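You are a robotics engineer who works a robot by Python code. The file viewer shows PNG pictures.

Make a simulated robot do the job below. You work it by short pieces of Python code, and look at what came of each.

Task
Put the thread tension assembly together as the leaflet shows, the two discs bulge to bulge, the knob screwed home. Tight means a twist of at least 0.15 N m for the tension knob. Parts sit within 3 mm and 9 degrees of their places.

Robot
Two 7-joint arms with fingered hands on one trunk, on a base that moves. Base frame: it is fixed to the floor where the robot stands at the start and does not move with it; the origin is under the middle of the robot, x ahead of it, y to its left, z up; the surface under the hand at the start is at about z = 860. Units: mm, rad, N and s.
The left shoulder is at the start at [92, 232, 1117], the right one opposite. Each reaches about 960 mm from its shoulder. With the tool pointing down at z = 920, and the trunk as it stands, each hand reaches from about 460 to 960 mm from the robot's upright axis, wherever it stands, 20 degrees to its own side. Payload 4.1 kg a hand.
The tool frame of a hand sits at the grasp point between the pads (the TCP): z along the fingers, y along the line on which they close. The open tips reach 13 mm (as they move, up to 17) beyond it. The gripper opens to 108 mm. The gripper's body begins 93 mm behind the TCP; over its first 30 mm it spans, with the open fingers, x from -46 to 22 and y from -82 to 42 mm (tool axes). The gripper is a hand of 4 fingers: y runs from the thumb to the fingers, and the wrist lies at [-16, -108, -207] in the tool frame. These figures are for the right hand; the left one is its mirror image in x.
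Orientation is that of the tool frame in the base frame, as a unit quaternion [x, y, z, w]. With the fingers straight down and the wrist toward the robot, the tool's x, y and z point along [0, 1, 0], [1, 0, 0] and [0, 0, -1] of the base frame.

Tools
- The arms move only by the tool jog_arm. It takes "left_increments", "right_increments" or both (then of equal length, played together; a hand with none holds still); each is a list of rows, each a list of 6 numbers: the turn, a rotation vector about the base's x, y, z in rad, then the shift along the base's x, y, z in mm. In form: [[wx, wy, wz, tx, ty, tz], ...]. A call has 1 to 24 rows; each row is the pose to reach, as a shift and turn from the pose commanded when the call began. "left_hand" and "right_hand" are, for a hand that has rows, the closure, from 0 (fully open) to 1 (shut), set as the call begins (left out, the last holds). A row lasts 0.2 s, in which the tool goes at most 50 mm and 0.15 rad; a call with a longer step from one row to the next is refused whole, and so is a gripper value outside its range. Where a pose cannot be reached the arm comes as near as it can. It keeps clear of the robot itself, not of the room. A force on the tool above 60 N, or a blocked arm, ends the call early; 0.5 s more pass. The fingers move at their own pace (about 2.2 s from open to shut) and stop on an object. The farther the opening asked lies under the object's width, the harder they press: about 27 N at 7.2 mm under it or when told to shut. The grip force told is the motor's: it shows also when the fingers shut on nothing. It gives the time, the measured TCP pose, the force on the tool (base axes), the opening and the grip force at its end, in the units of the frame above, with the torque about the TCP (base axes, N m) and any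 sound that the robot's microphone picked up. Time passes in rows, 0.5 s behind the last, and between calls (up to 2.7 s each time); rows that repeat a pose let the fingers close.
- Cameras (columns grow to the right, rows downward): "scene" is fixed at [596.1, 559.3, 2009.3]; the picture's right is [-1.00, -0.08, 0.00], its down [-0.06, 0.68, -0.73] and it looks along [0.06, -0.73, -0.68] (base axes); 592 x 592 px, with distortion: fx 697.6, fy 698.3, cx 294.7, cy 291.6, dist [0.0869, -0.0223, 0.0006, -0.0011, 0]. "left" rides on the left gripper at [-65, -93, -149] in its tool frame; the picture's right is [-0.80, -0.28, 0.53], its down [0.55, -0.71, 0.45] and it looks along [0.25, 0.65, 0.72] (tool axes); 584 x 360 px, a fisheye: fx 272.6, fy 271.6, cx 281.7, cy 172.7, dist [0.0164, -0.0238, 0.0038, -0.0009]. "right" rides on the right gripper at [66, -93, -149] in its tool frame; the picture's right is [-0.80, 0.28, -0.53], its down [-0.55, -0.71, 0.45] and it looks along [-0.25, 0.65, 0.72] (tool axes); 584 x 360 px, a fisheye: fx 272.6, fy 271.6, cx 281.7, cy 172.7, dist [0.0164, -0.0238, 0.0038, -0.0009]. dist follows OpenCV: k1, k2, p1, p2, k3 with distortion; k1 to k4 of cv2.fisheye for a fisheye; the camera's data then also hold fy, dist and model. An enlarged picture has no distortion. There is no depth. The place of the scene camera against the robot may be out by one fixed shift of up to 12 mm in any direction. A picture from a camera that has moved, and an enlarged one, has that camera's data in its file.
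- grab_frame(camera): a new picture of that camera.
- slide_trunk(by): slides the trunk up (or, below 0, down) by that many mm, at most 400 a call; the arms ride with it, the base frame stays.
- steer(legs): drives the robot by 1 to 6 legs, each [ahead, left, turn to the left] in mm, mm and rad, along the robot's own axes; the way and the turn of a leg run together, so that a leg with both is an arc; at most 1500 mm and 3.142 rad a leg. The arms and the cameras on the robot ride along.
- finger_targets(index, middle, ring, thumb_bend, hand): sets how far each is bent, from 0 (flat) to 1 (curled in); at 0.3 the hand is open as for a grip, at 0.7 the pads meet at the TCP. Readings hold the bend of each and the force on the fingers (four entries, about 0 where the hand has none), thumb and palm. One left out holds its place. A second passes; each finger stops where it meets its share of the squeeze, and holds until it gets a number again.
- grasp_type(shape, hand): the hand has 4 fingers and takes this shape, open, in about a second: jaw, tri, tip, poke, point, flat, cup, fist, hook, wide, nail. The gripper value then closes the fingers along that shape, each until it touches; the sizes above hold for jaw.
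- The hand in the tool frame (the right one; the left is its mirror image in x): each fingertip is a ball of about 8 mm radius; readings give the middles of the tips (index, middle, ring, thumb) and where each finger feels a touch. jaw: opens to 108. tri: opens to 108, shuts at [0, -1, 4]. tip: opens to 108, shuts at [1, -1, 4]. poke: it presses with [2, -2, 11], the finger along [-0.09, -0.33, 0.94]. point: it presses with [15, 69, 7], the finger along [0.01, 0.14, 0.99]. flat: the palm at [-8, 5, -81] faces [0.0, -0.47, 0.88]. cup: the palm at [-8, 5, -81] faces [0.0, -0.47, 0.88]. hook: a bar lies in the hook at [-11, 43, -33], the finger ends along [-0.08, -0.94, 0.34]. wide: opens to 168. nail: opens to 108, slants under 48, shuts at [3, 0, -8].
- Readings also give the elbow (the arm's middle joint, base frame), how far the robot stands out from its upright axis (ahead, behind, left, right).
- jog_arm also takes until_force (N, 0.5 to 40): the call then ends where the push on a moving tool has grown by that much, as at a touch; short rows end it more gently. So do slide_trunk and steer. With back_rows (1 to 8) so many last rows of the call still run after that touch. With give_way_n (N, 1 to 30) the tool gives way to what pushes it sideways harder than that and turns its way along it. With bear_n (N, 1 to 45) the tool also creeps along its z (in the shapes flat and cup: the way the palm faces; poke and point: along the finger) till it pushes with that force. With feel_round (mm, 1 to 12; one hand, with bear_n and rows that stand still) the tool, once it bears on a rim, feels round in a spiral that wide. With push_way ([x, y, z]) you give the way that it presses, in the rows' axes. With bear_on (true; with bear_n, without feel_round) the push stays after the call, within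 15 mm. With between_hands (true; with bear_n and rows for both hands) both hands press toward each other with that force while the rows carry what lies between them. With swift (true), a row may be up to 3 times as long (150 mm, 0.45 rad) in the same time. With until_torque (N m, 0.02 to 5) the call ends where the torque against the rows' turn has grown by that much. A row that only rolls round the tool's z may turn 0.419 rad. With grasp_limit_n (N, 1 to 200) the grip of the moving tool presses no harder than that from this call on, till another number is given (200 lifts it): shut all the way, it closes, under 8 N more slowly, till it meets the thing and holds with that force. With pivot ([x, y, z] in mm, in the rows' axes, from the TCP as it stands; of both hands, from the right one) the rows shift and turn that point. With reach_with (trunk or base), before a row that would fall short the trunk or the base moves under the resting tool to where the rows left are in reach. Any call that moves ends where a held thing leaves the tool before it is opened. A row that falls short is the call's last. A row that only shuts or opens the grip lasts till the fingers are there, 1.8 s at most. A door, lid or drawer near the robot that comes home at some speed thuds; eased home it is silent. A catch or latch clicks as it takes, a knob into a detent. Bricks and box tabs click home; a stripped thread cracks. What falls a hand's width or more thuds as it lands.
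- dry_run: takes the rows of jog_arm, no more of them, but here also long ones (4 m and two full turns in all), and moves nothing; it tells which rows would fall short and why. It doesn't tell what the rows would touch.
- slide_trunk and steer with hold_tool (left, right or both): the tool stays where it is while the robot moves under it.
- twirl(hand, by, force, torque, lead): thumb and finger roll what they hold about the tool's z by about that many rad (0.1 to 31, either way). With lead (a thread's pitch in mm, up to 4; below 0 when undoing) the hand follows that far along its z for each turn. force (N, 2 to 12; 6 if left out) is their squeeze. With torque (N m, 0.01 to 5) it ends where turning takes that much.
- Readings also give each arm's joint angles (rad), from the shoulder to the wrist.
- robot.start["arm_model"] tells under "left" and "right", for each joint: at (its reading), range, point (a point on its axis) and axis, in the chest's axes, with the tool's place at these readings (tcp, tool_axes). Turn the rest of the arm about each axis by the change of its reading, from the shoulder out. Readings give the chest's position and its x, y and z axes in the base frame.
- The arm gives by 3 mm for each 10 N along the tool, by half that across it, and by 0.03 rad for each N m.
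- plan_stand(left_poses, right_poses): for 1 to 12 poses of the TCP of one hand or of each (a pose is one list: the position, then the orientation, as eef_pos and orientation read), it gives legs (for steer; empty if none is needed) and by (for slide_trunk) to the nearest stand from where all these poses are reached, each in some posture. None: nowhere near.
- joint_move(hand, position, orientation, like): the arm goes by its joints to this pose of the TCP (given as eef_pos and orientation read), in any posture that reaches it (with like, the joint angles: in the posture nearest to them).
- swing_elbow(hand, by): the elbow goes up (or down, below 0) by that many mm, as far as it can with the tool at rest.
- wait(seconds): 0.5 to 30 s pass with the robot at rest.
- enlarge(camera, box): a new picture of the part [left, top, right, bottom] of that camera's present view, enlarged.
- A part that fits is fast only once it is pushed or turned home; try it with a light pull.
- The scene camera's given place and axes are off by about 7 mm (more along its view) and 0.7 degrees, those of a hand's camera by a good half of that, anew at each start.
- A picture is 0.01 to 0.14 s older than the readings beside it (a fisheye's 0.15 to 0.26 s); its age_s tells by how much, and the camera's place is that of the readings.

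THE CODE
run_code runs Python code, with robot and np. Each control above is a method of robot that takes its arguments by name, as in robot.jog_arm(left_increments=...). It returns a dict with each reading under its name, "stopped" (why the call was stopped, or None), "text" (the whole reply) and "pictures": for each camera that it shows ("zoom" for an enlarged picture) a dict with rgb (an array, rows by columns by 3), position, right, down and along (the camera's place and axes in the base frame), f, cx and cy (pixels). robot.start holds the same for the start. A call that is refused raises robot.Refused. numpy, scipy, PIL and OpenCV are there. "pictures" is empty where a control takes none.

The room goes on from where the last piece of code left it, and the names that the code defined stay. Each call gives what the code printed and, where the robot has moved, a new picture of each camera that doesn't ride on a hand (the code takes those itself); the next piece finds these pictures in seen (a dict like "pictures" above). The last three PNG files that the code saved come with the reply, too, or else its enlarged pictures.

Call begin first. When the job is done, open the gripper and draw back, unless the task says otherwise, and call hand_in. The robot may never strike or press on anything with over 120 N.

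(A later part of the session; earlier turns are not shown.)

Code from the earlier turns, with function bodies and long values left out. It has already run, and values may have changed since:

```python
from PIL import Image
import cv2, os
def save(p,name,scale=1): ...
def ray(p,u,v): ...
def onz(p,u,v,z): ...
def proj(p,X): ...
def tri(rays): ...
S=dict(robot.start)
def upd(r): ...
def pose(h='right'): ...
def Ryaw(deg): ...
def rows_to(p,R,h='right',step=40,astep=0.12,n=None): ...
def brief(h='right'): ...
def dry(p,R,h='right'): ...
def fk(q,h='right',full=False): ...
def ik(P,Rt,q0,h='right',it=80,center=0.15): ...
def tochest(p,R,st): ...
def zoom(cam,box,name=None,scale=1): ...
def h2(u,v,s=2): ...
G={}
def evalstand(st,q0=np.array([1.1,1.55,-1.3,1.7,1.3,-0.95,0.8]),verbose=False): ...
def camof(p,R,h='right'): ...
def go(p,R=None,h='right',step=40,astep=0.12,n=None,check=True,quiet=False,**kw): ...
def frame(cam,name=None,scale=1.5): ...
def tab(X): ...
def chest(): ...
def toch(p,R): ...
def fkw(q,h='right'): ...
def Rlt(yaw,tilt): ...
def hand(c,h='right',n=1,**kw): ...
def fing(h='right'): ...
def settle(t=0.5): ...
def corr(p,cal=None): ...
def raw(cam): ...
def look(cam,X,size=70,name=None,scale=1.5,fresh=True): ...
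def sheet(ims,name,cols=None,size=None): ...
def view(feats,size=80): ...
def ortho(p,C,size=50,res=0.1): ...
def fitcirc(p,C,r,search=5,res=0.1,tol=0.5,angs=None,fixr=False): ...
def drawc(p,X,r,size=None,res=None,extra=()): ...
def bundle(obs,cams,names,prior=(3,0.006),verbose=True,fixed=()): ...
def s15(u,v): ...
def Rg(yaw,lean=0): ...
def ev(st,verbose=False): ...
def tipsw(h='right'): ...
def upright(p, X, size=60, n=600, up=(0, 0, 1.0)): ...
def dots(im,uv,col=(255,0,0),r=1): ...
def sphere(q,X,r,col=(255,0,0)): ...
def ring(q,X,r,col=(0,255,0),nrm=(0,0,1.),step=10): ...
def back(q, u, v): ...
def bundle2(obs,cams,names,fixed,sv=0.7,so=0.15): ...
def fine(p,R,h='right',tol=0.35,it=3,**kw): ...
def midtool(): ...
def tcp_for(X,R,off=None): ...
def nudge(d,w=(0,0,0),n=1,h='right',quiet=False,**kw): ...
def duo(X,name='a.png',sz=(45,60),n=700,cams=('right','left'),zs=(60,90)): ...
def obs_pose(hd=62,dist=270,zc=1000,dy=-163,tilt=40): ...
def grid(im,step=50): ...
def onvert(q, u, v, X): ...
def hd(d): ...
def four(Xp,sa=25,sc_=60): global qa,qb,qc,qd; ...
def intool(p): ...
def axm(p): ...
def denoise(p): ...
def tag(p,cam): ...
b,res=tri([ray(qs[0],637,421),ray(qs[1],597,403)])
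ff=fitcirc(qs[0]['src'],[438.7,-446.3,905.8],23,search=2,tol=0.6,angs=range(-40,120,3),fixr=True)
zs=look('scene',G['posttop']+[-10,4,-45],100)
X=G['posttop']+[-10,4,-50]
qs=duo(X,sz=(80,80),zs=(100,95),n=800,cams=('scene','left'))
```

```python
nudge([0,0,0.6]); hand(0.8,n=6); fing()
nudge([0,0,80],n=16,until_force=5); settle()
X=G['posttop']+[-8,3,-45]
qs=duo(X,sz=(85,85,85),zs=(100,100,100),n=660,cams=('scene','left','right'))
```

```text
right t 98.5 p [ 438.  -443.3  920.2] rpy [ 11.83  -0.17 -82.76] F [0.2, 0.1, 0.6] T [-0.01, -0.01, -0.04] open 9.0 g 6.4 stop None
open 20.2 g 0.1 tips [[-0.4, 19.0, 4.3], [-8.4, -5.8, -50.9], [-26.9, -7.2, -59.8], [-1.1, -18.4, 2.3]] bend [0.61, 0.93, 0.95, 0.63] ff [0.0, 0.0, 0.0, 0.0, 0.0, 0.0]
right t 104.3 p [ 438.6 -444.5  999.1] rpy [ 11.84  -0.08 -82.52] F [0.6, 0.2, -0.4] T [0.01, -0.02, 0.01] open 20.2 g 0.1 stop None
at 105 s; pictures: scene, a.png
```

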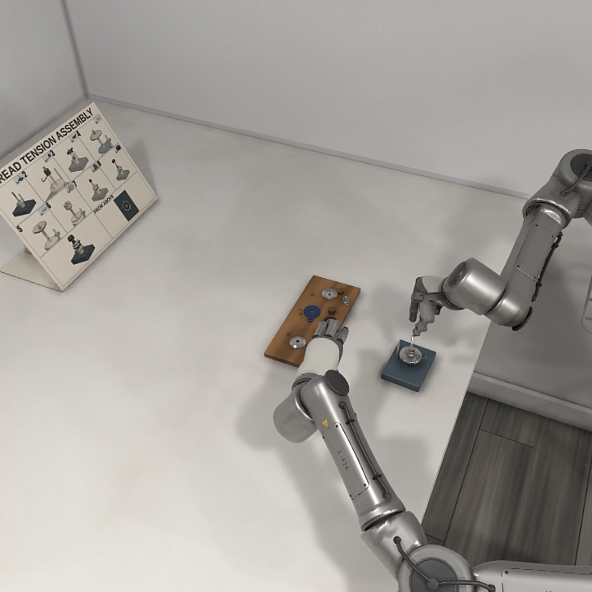

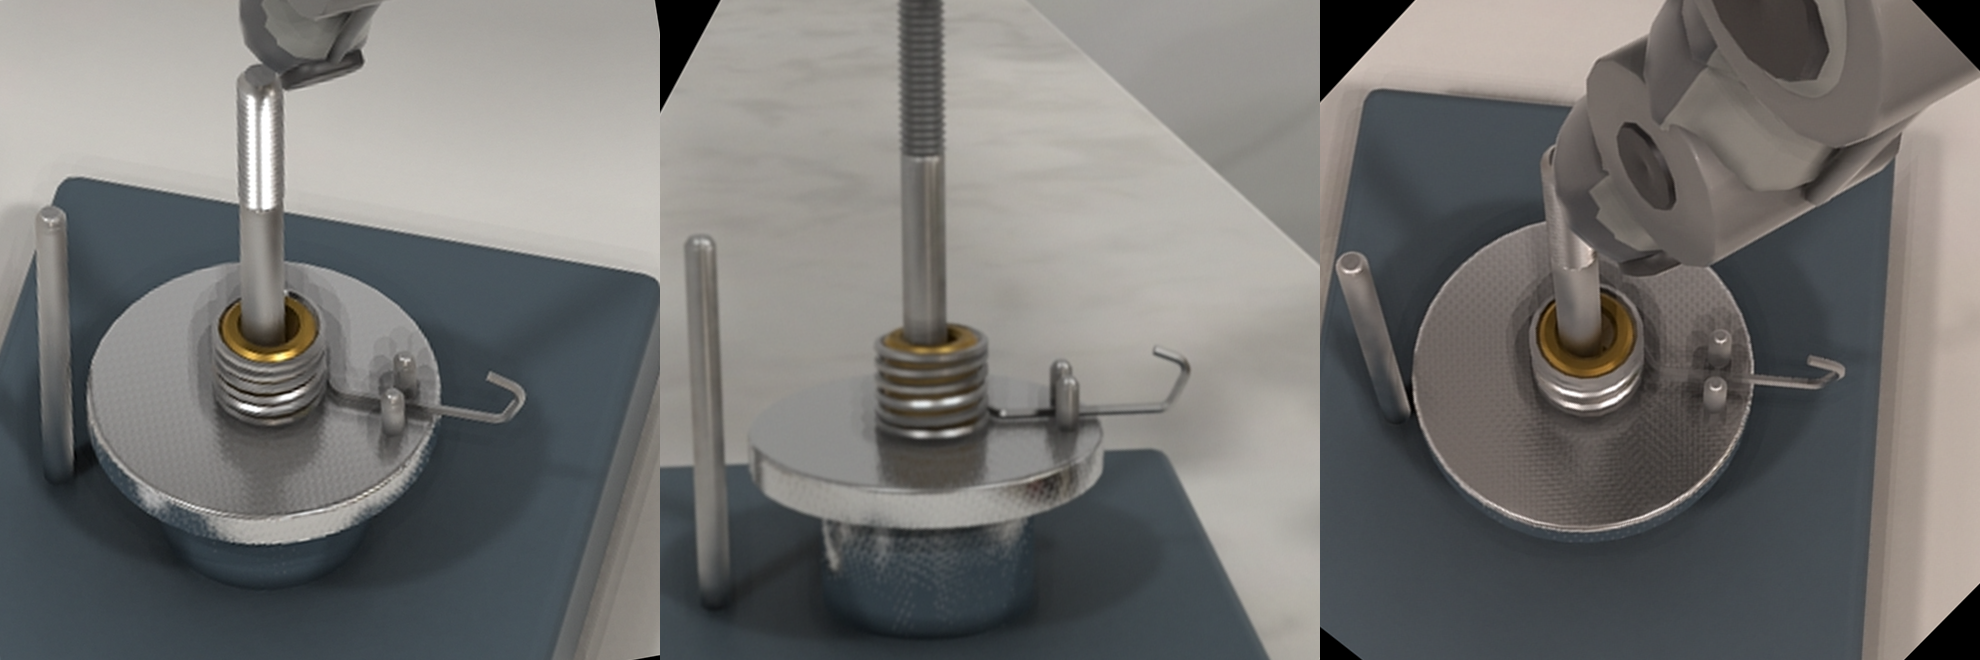

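```python
go((500,-440,1020),Rg(-35)); r=upd(robot.grasp_type(shape='nail',hand='right')); hand(0.56,n=12); fing()
go((490,-430,985),Rg(-25)); settle()
p,R=pose(); X=p+R.apply([0,0,-15])
q1=upright(look('left',X,150),X,130,900)
T=tipsw()
for k in(0,1,3): sphere(q1,T[k],8)
dots(q1['rgb'],proj(q1,[p+R.apply([0,y,0]) for y in range(-60,61,10)]),(0,255,0),2)
go((490,-430,985),Rg(40)); settle()
p,R=pose(); X=p+R.apply([0,0,-15])
q2=upright(look('left',X,150),X,130,900); T=tipsw()
for k in(0,1,3): sphere(q2,T[k],8)
dots(q2['rgb'],proj(q2,[p+R.apply([0,0,z]) for z in range(-60,11,10)]),(0,255,0),2)
sheet([q1,q2],'a.png',2,900); fing()
```

```text
right t 107.1 p [ 498.6 -438.8 1019.3] rpy [  0.1   -0.05 -34.72] F [-0.3, -1.1, 0.3] T [0.0, -0.04, -0.02] open 20.2 g 0.0 stop None
open 48.7 g 0.0 tips [[0.1, 30.9, -7.3], [-8.9, -4.3, -50.9], [-26.7, -8.0, -60.1], [-2.4, -31.6, -9.5]] bend [0.58, 0.93, 0.95, 0.31] ff [0.0, 0.1, 0.0, 0.1, 0.1, 0.1]
right t 112.7 p [ 489.1 -431.8  987.1] rpy [ -0.06  -0.1  -24.91] F [-0.5, 0.4, -0.3] T [0.01, 0.02, 0.01] open 48.7 g 0.0 stop None
right t 115.6 p [ 491.5 -431.3  983.7] rpy [ 0.35 -0.22 40.35] F [0.3, 0.2, 0.0] T [0.01, -0.01, 0.01] open 48.7 g 0.1 stop None
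open 48.7 g 0.0 tips [[0.1, 30.9, -7.3], [-8.9, -4.3, -50.9], [-26.7, -8.0, -60.1], [-2.4, -31.6, -9.5]] bend [0.58, 0.93, 0.95, 0.31] ff [0.1, 0.0, 0.0, 0.0, 0.1, 0.1]
at 116 s; pictures: scene, a.png
```

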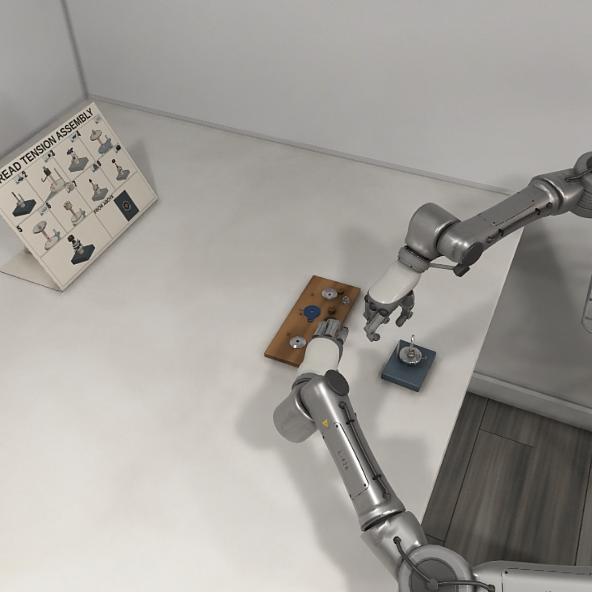

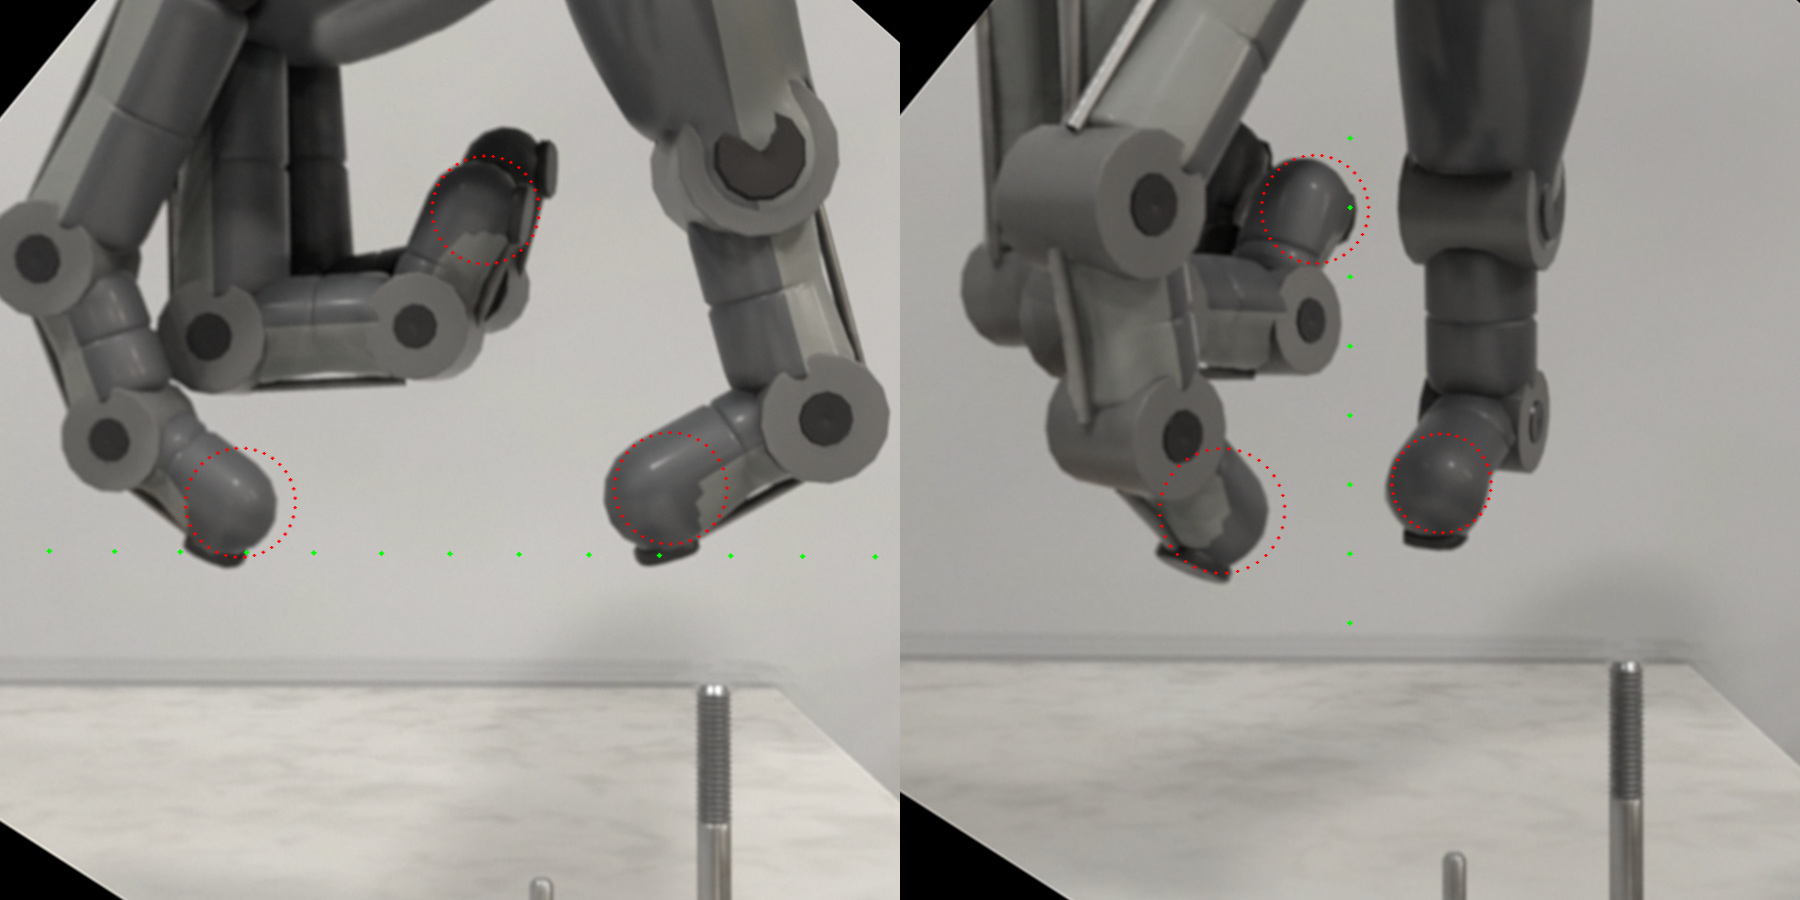

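```python
go((540,-540,1010),Rg(30))
go((585,-340,955),Rlt(-88,38),'left')
r=upd(robot.steer(legs=[[70,0,0]])); brief(); brief('left'); print(S['robot x, y, heading'])
hand(0.63,n=3); fing()
go((690,-610,935),Rg(25)); settle()
z=look('right',G['plate'],110); ZB=874.5
fo=fitcirc(z,G['plate'],19.3,search=2); fh=fitcirc(z,G['plate'],3.3,search=2); ft=fitcirc(z,G['plate']+[2.9,27.8,0],2.6,search=3)
print(fo['X'],fo['r'],fo['q'],fh['X'],fh['r'],ft['X'],ft['r'],ft['q'],hd(ft['X']-fh['X']))
C=np.r_[fh['X'][:2],ZB+1]
def footprint(z,C,psi,off,name='a.png',size=110,nail=24,n=1000):
    res=size/n; im=ortho(z,C,size,res).copy(); e1=np.array([np.cos(np.radians(psi)),np.sin(np.radians(psi))]); e2=np.array([-e1[1],e1[0]])
    def px(P): return (int(round((n-1)/2+P[0]/res)),int(round((n-1)/2-P[1]/res)))
    for s in(1,-1):
        o=-off*e2
        cv2.polylines(im,[np.array([px(o+s*e1*a+e2*b) for a,b in((nail,-5),(nail,5),(nail+9,5),(nail+9,-5))])],True,(255,0,0),2)
        cv2.circle(im,px(o+s*e1*(nail+3.5)),int(8/res),(255,255,0),1)
        cv2.polylines(im,[np.array([px(o+s*e1*a+e2*b) for a,b in((nail+3.5,-8),(nail+3.5,8),(nail+32,9),(nail+32,-9))])],True,(0,255,255),1)
    Image.fromarray(im).save(name)
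footprint(z,C,52,2.5); frame('left','b.png',1.5)
```

```text
right t 118.0 p [ 541.4 -537.1 1009.5] rpy [-0.43  0.28 30.  ] F [0.5, 0.0, -0.3] T [0.02, -0.05, -0.02] open 48.7 g 0.0 stop None
left t 119.6 p [ 581.9 -340.8  955.6] rpy [  0.29 -38.18 -88.04] F [-0.5, 0.4, 0.4] T [0.01, 0.01, 0.03] open 107.8 g 0.1 stop None
right t 121.1 p [ 608.9 -556.9 1008.9] rpy [ 0.23  0.53 30.16] F [0.3, 0.3, -0.5] T [0.0, -0.03, 0.05] open 48.7 g 0.1 stop None
left t 121.1 p [ 650.3 -361.7  953.8] rpy [ -0.08 -38.17 -87.67] F [0.9, -0.4, -0.5] T [0.02, 0.02, 0.01] open 107.8 g 0.2 stop None
[-26.6, -82.3, -0.329]
open 39.6 g 0.0 tips [[1.0, 27.0, -7.3], [-8.9, -4.3, -50.9], [-26.6, -7.6, -58.6], [-0.7, -28.2, -9.6]] bend [0.62, 0.93, 0.95, 0.3] ff [0.0, 0.1, 0.1, 0.1, 0.0, 0.1]
right t 123.9 p [ 690.1 -610.5  935.5] rpy [ 0.19  0.12 25.32] F [0.2, 0.1, -0.3] T [0.02, 0.04, -0.03] open 39.6 g 0.1 stop None
[ 653.11 -592.88  876.56] 19.97818707305303 0.8777777777777778 [ 653.11 -592.88  876.56] 3.4626370794312864 [ 656.25 -565.05  876.56] 2.656023557522045 1.0 (np.float64(83.6), np.float64(28.01), np.float64(0.0))
at 124 s; pictures: scene, a.png, b.png
```

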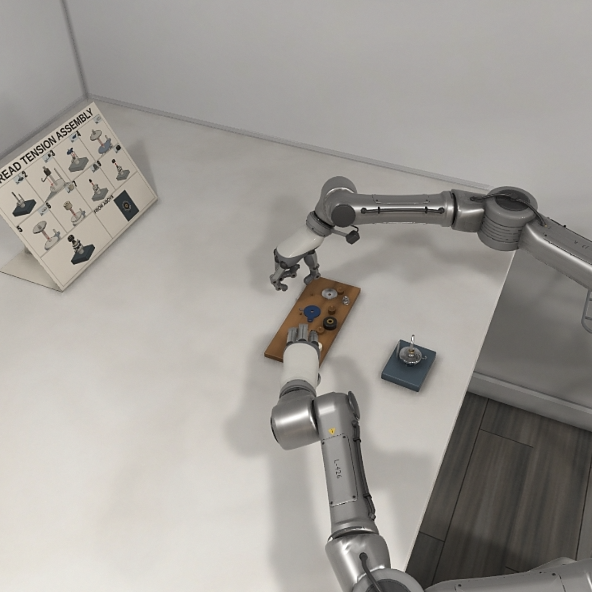

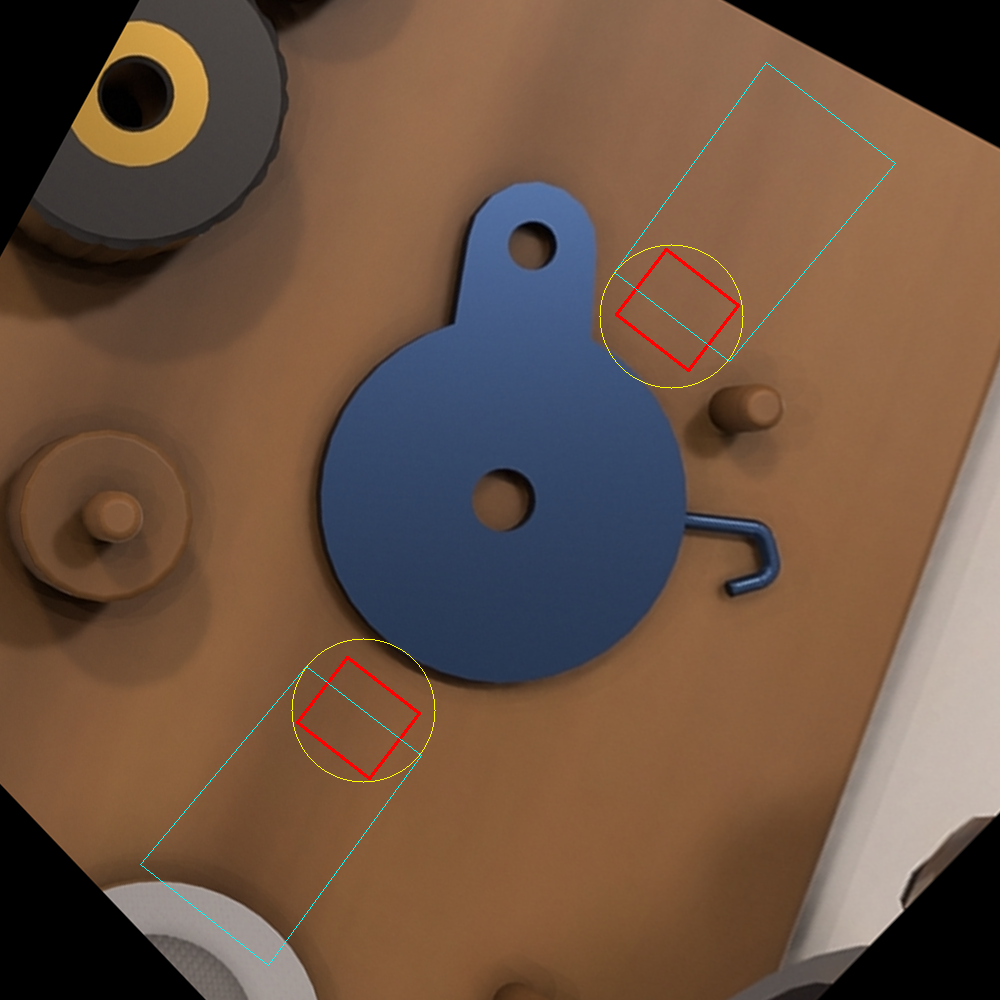

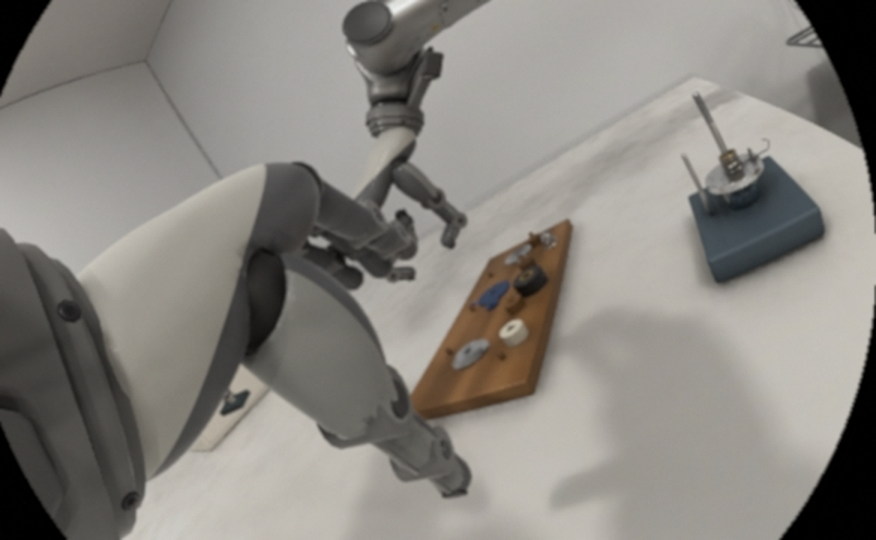

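```python
G['plate']=fh['X']
Rp=Rg(50); 
def at(X,R,off,zt): 
    p=np.array(X,float)-R.apply([off[0],off[1],0]); p[2]=zt; return p
go(at(G['plate'],Rp,(2.8,0),905),Rp); go(at(G['plate'],Rp,(2.8,0),886),Rp,step=10); settle()
z=look('right',G['plate'],90); fh=fitcirc(z,G['plate'],3.46,search=3); p,R=pose(); print(fh['X'],fh['q'],'tool',R.inv().apply(fh['X']-p)); fing()
qs=duo(G['plate']+[0,0,5],sz=(85,85),zs=(100,100),n=800)
```

```text
right t 126.3 p [ 653.5 -592.9  905.6] rpy [-0.12  0.32 50.12] F [0.1, 0.0, 0.1] T [0.0, -0.03, -0.02] open 39.6 g 0.0 stop None
right t 127.3 p [ 654.2 -595.5  884.3] rpy [ 0.59 -0.27 50.12] F [0.5, 0.2, 0.3] T [0.01, 0.01, -0.02] open 39.6 g 0.1 stop None
[ 651.97 -592.24  876.56] 1.0 tool [3.46 0.73 8.08]
open 39.6 g 0.1 tips [[1.0, 27.0, -7.3], [-8.9, -4.3, -50.9], [-26.6, -7.6, -58.6], [-0.7, -28.2, -9.6]] bend [0.62, 0.93, 0.95, 0.3] ff [0.1, 0.0, 0.0, 0.1, 0.1, 0.0]
at 128 s; pictures: scene, a.png
```

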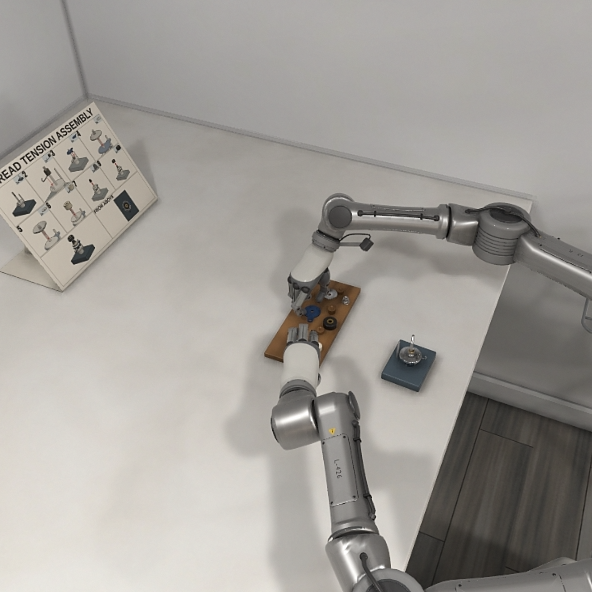

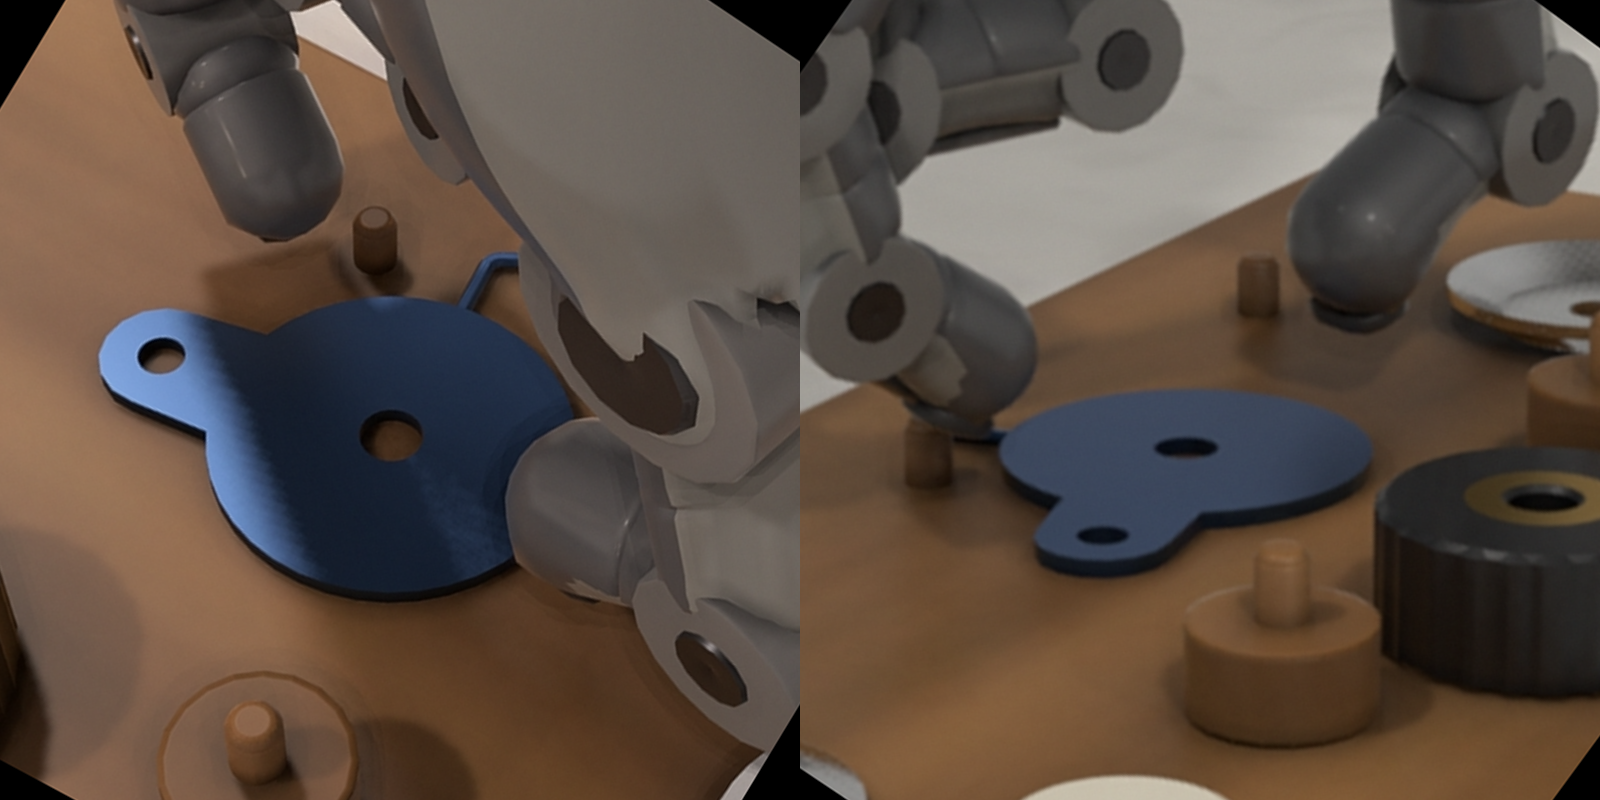

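```python
d=R.apply([0.6,0.7,0]); nudge([d[0],d[1],-4],n=2)
r=upd(robot.jog_arm(right_increments=[[0,0,0,0,0,0]]*8,bear_n=3)); brief(); print(S['right_mean force']); fing()
z=look('right',G['plate'],90); fh=fitcirc(z,G['plate'],3.46,search=3); p,R=pose(); print(fh['X'],fh['q'],'tool',R.inv().apply(fh['X']-p))
qs=duo(G['plate']+[0,0,5],sz=(85,85),zs=(100,100),n=800)
```

```text
right t 128.4 p [ 656.1 -595.   880.5] rpy [ 0.59 -0.27 50.12] F [-0.5, 0.5, 0.0] T [-0.01, 0.01, 0.01] open 39.6 g 0.1 stop None
right t 130.2 p [ 655.1 -593.9  875.8] rpy [ 0.37 -0.35 50.01] F [0.1, -1.2, 3.1] T [0.05, -0.05, -0.01] open 39.9 g 0.1 stop None
[0.27, -0.14, 1.18]
open 39.9 g 0.1 tips [[1.6, 27.2, -8.1], [-8.9, -4.3, -50.9], [-26.6, -7.6, -58.6], [-0.7, -28.2, -9.6]] bend [0.62, 0.93, 0.95, 0.3] ff [2.2, 0.0, 0.0, 0.0, 1.0, 0.0]
[ 652.96 -591.72  876.56] 1.0 tool [ 3.05  0.3  -0.74]
at 130 s; pictures: scene, a.png
```

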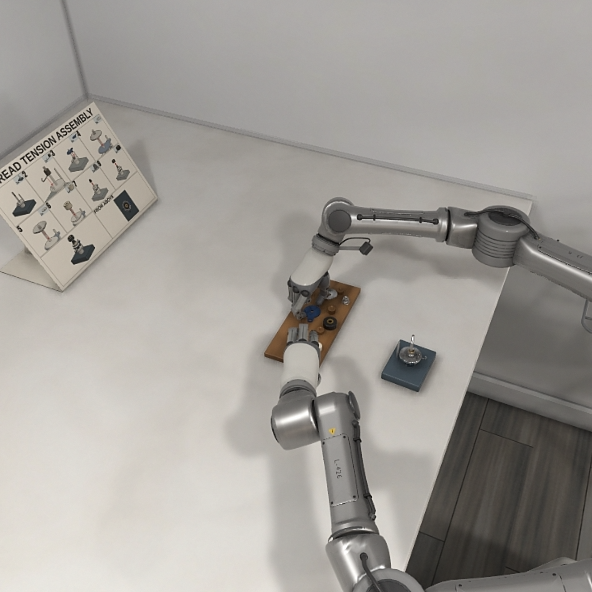

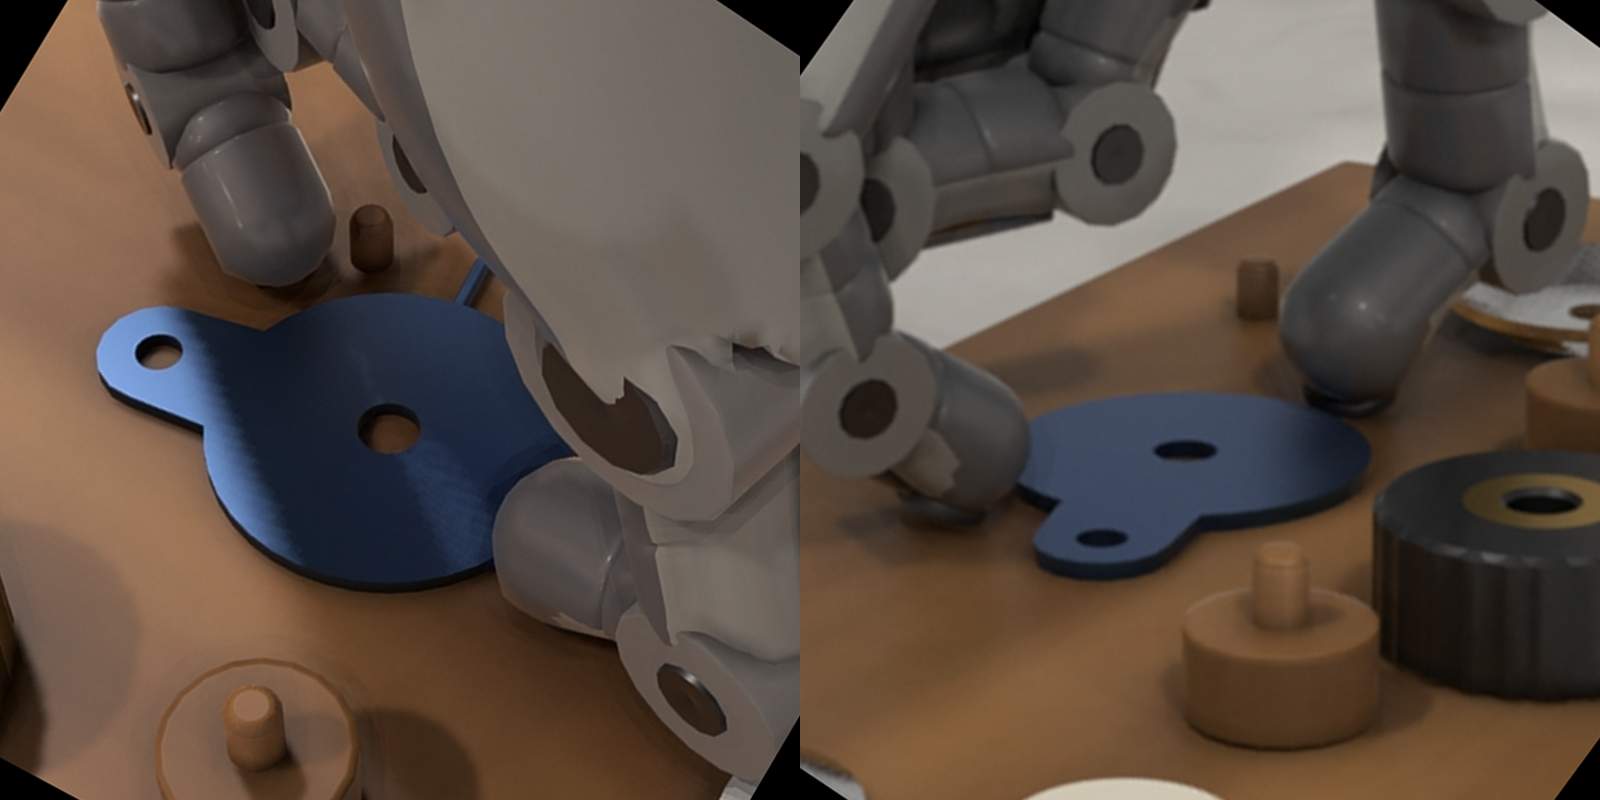

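```python
r=upd(robot.jog_arm(right_increments=[[0,0,0,0,0,0]]*10,right_hand=1.0,bear_n=3,grasp_limit_n=5)); brief(); fing()
qs=duo(G['plate']+[0,0,5],sz=(85,85),zs=(100,100),n=800)
```

```text
right t 132.4 p [ 655.  -593.4  875.8] rpy [ 0.33 -0.24 50.01] F [-0.3, -0.4, 2.3] T [0.01, 0.0, -0.04] open 30.8 g 5.0 stop None
open 30.8 g 5.0 tips [[1.2, 23.0, -7.2], [-9.4, -2.7, -61.9], [-26.6, -5.8, -69.6], [0.0, -23.9, -9.2]] bend [0.67, 1.0, 1.0, 0.28] ff [5.7, 0.0, 0.0, 0.1, 4.9, 0.1]
at 132 s; pictures: scene, a.png
```

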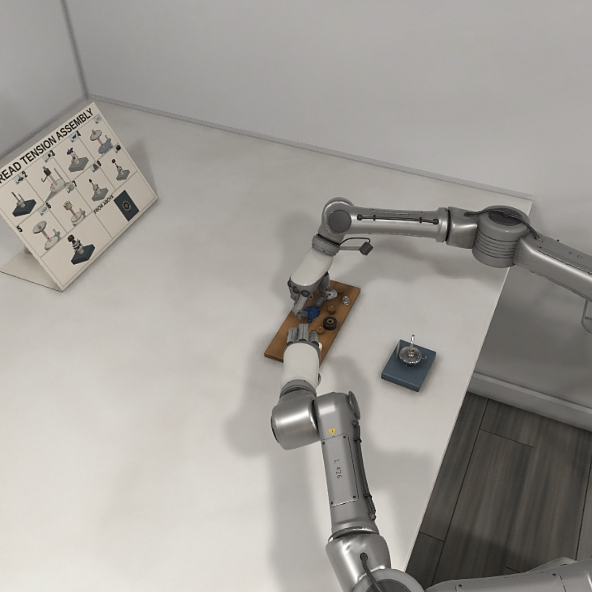

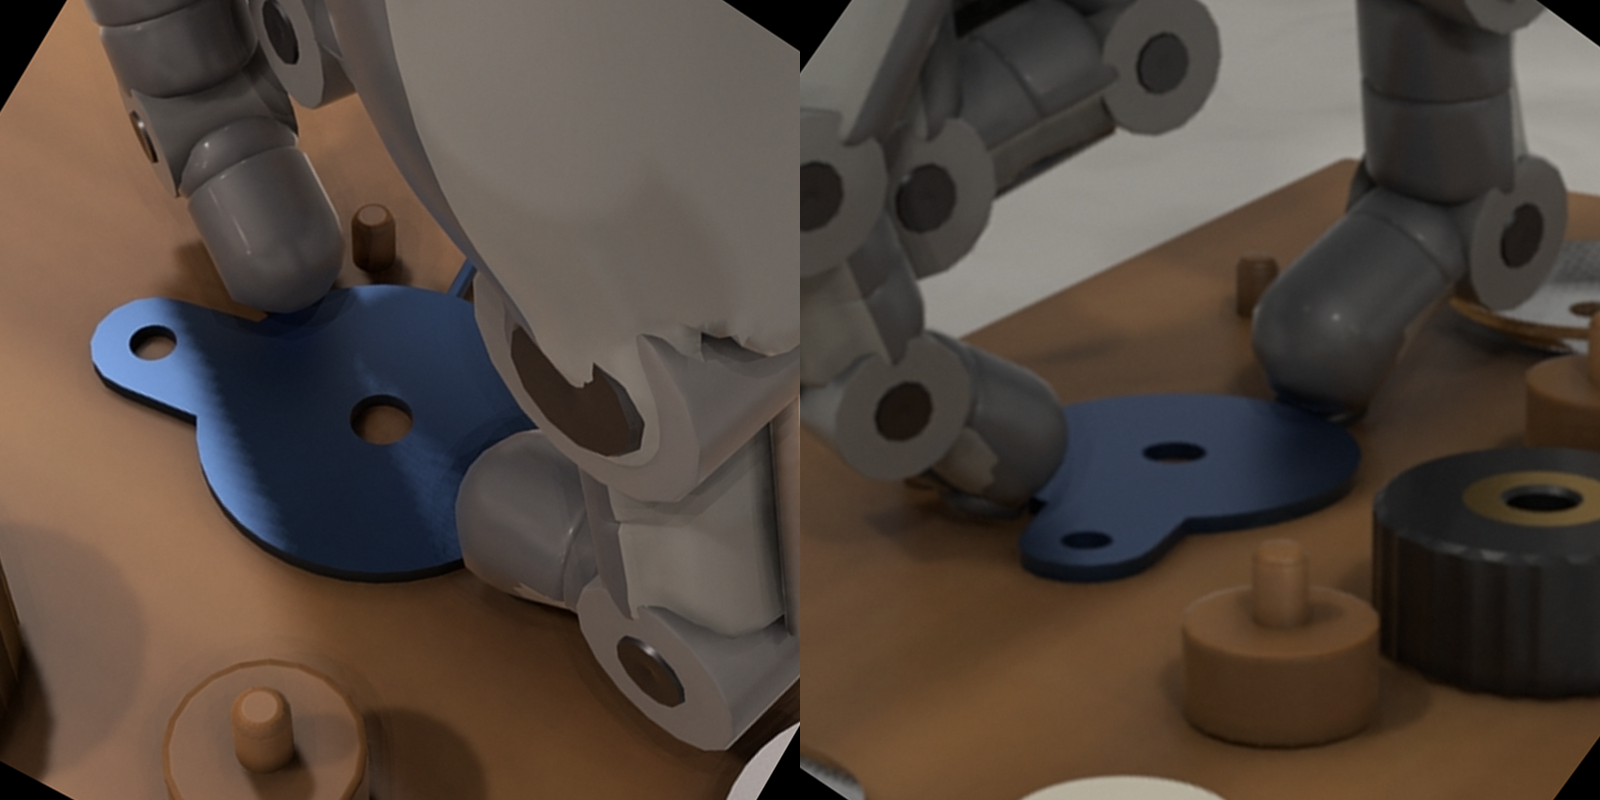

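```python
z=look('right',G['plate'],90); fh=fitcirc(z,G['plate'],3.46,search=3); ft=fitcirc(z,G['plate']+[2.9,27.8,0],2.65,search=3); p,R=pose()
H0=R.inv().apply(fh['X']-p); T0=R.inv().apply(ft['X']-p); print(H0,T0,hd(ft['X']-fh['X']))
nudge([0,0,8],n=2); settle(); fing()
qs=duo(G['plate']+[0,0,10],sz=(85,85),zs=(100,100),n=800)
```

```text
[ 2.57  1.5  -0.74] [17.88 25.23 -0.55] (np.float64(82.8), np.float64(28.25), np.float64(0.0))
right t 133.2 p [ 655.8 -595.5  881.3] rpy [ 0.33 -0.24 50.01] F [-0.5, -0.3, -0.1] T [0.01, 0.01, 0.0] open 30.1 g 2.4 stop None
open 30.0 g 3.0 tips [[1.2, 23.0, -7.2], [-9.1, -3.5, -59.2], [-26.7, -5.7, -65.9], [0.0, -23.9, -9.2]] bend [0.67, 0.98, 0.99, 0.28] ff [2.8, 0.0, 0.1, 0.0, 2.6, 0.0]
at 134 s; pictures: scene, a.png
```

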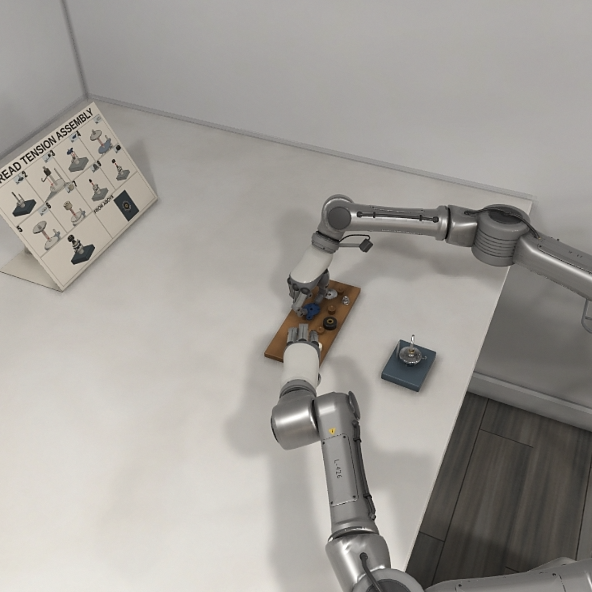

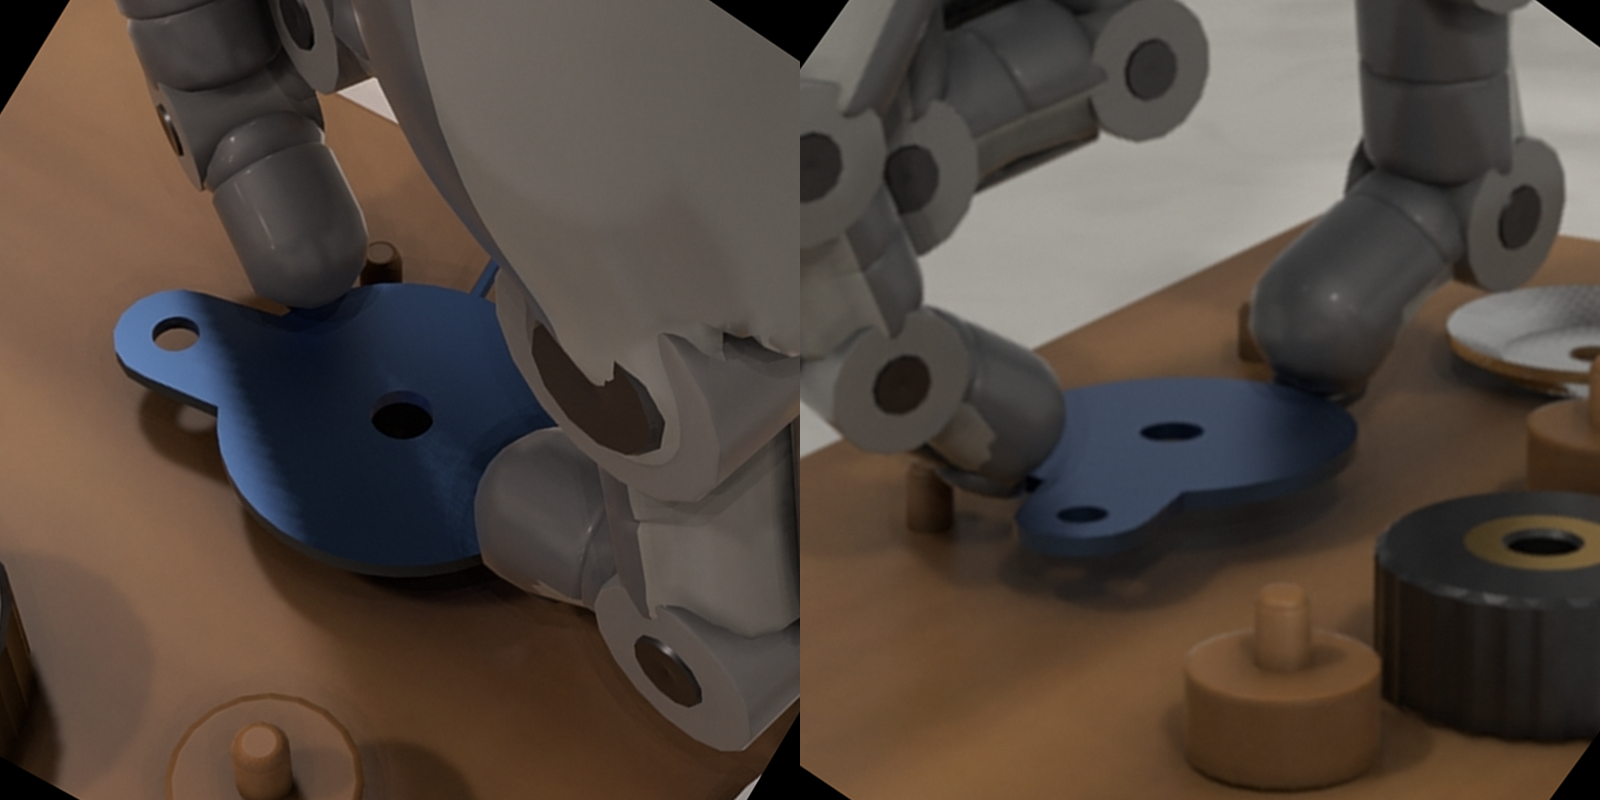

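```python
nudge([0,0,40],n=5); settle(1.0); fing()
def inhand_plate():
    p,R=pose(); X=p+R.apply(H0); z=look('right',X,90)
    fh=fitcirc(z,X,3.46,search=3); ft=fitcirc(z,p+R.apply(T0),2.65,search=3)
    print('hole',R.inv().apply(fh['X']-p),round(fh['q'],2),'tab',R.inv().apply(ft['X']-p),round(ft['q'],2),hd(ft['X']-fh['X'])); return fh,ft
inhand_plate()
p,R=pose(); qs=duo(p+R.apply(H0),sz=(85,85),zs=(100,100),n=800)
```

```text
right t 135.1 p [ 655.2 -593.6  923.9] rpy [ 0.29 -0.14 50.12] F [-0.4, -0.7, -1.0] T [-0.03, -0.03, 0.01] open 30.0 g 3.4 stop None
open 30.0 g 3.3 tips [[1.2, 23.0, -7.2], [-9.6, -4.7, -58.5], [-26.7, -5.7, -65.9], [0.0, -23.9, -9.2]] bend [0.67, 0.98, 0.99, 0.28] ff [2.7, 0.0, 0.0, 0.0, 2.7, 0.1]
hole [ 2.54  1.43 -0.74] 0.59 tab [17.63 25.39 -0.55] 0.96 (np.float64(82.2), np.float64(28.31), np.float64(0.01))
at 136 s; pictures: scene, a.png
```

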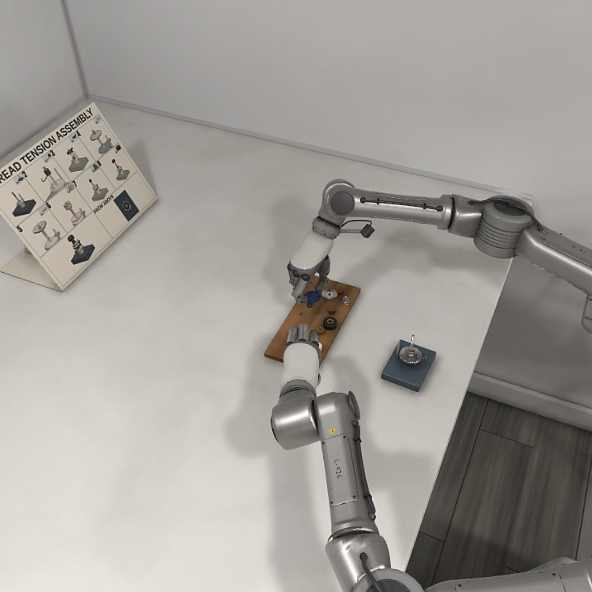

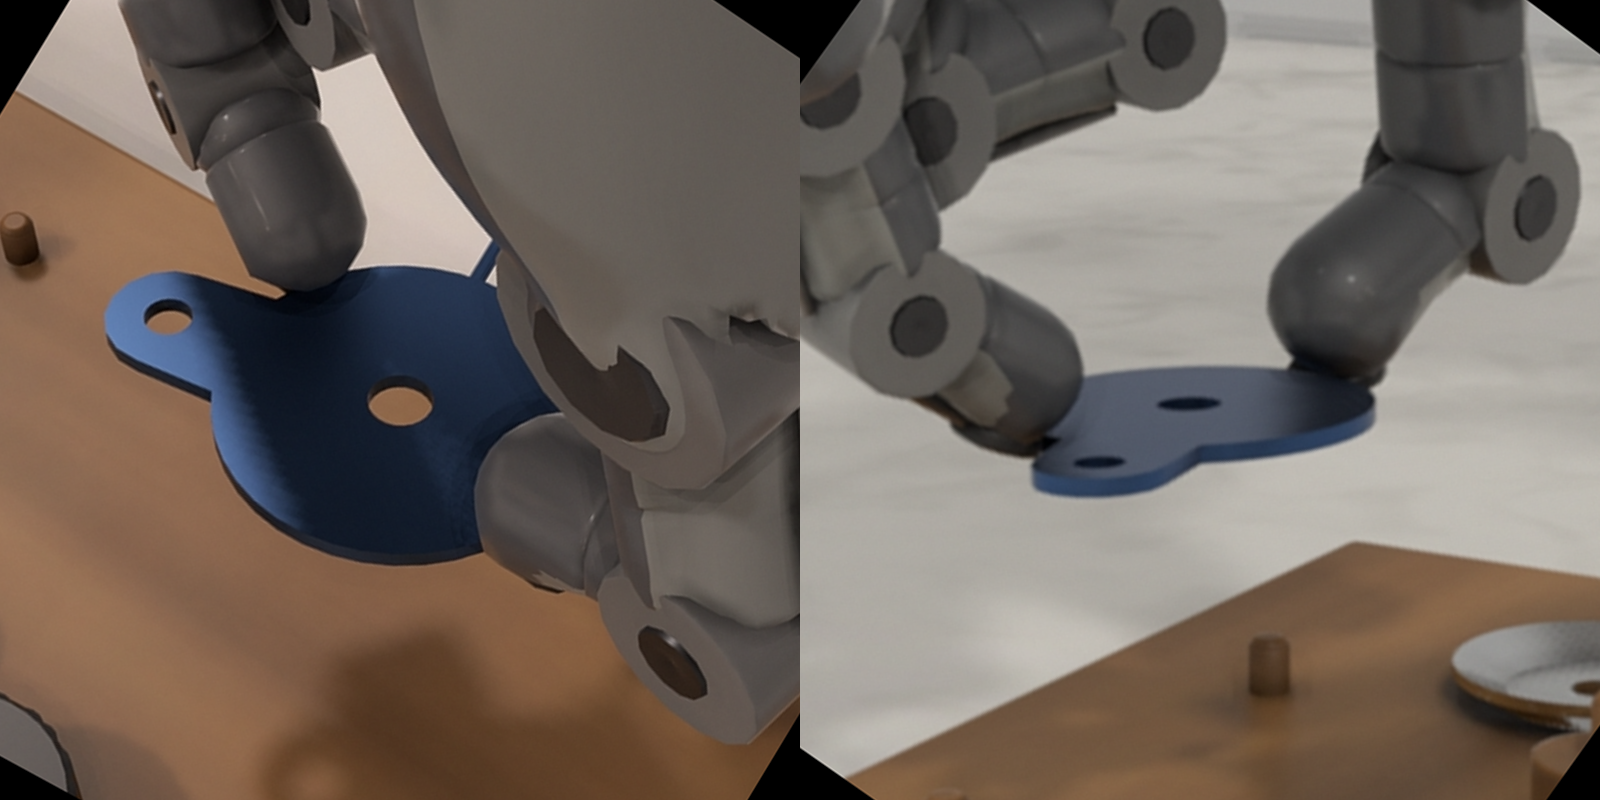

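```python
go((590,-580,990),Rg(0),step=15,astep=0.06); fing()
r=upd(robot.steer(legs=[[-70,0,0]])); brief(); fing()
pL,RL=obs_pose(); go(pL,RL,'left')
Rq=Rg(-54.7)
go(at(G['posttop'],Rq,H0[:2],995),Rq,step=15,astep=0.06)
go(at(G['posttop'],Rq,H0[:2],975),Rq,step=10); settle(); fing(); print(S['right_joint angles'])
fh,ft=inhand_plate()
qs=duo(G['posttop']+[8,-3,-12],sz=(90,90),zs=(110,110),n=900)
```

```text
right t 139.6 p [ 589.7 -580.3  989.8] rpy [-0.57 -0.08 -0.16] F [0.5, -0.9, 0.0] T [0.01, 0.02, -0.01] open 29.4 g 2.7 stop None
open 29.4 g 2.7 tips [[2.2, 22.4, -6.6], [-9.6, -4.7, -58.5], [-26.7, -5.7, -65.9], [0.0, -23.7, -8.7]] bend [0.67, 0.97, 0.99, 0.28] ff [3.0, 0.1, 0.1, 0.1, 2.9, 0.0]
right t 141.2 p [ 524.3 -558.1  987.8] rpy [-0.24 -0.08 -0.16] F [-0.2, -0.5, 0.1] T [-0.04, 0.01, -0.03] open 29.4 g 2.9 stop None
open 29.4 g 2.9 tips [[2.2, 22.4, -6.6], [-9.4, -3.5, -57.2], [-26.7, -5.7, -65.9], [0.0, -23.7, -8.7]] bend [0.67, 0.97, 0.99, 0.28] ff [3.0, 0.0, 0.0, 0.0, 3.1, 0.0]
left t 143.0 p [ 595.6 -384.   944.6] rpy [  -0.16  -40.09 -100.94] F [-0.5, 0.4, -0.3] T [-0.03, -0.04, -0.01] open 107.8 g 0.0 stop None
right t 146.8 p [ 435.5 -447.8  993.9] rpy [ -0.07   0.14 -54.72] F [0.0, -0.2, 0.0] T [-0.01, -0.02, 0.0] open 29.2 g 2.8 stop None
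right t 147.6 p [ 436.  -445.5  976. ] rpy [ -0.22   0.07 -54.47] F [0.8, -0.6, 0.3] T [0.02, 0.0, -0.03] open 29.2 g 2.8 stop None
open 29.2 g 3.5 tips [[1.1, 22.3, -7.0], [-9.3, -4.2, -58.0], [-26.7, -5.7, -65.9], [0.0, -23.7, -8.7]] bend [0.67, 0.97, 0.99, 0.27] ff [2.9, 0.0, 0.1, 0.0, 3.0, 0.1]
[1.662, 1.059, -1.515, 2.18, 1.168, -1.651, 2.089]
hole [ 2.69  0.93 -0.74] 0.71 tab [17.65 25.27 -0.55] 0.77 (np.float64(-23.2), np.float64(28.57), np.float64(-0.31))
at 148 s; pictures: scene, a.png
```

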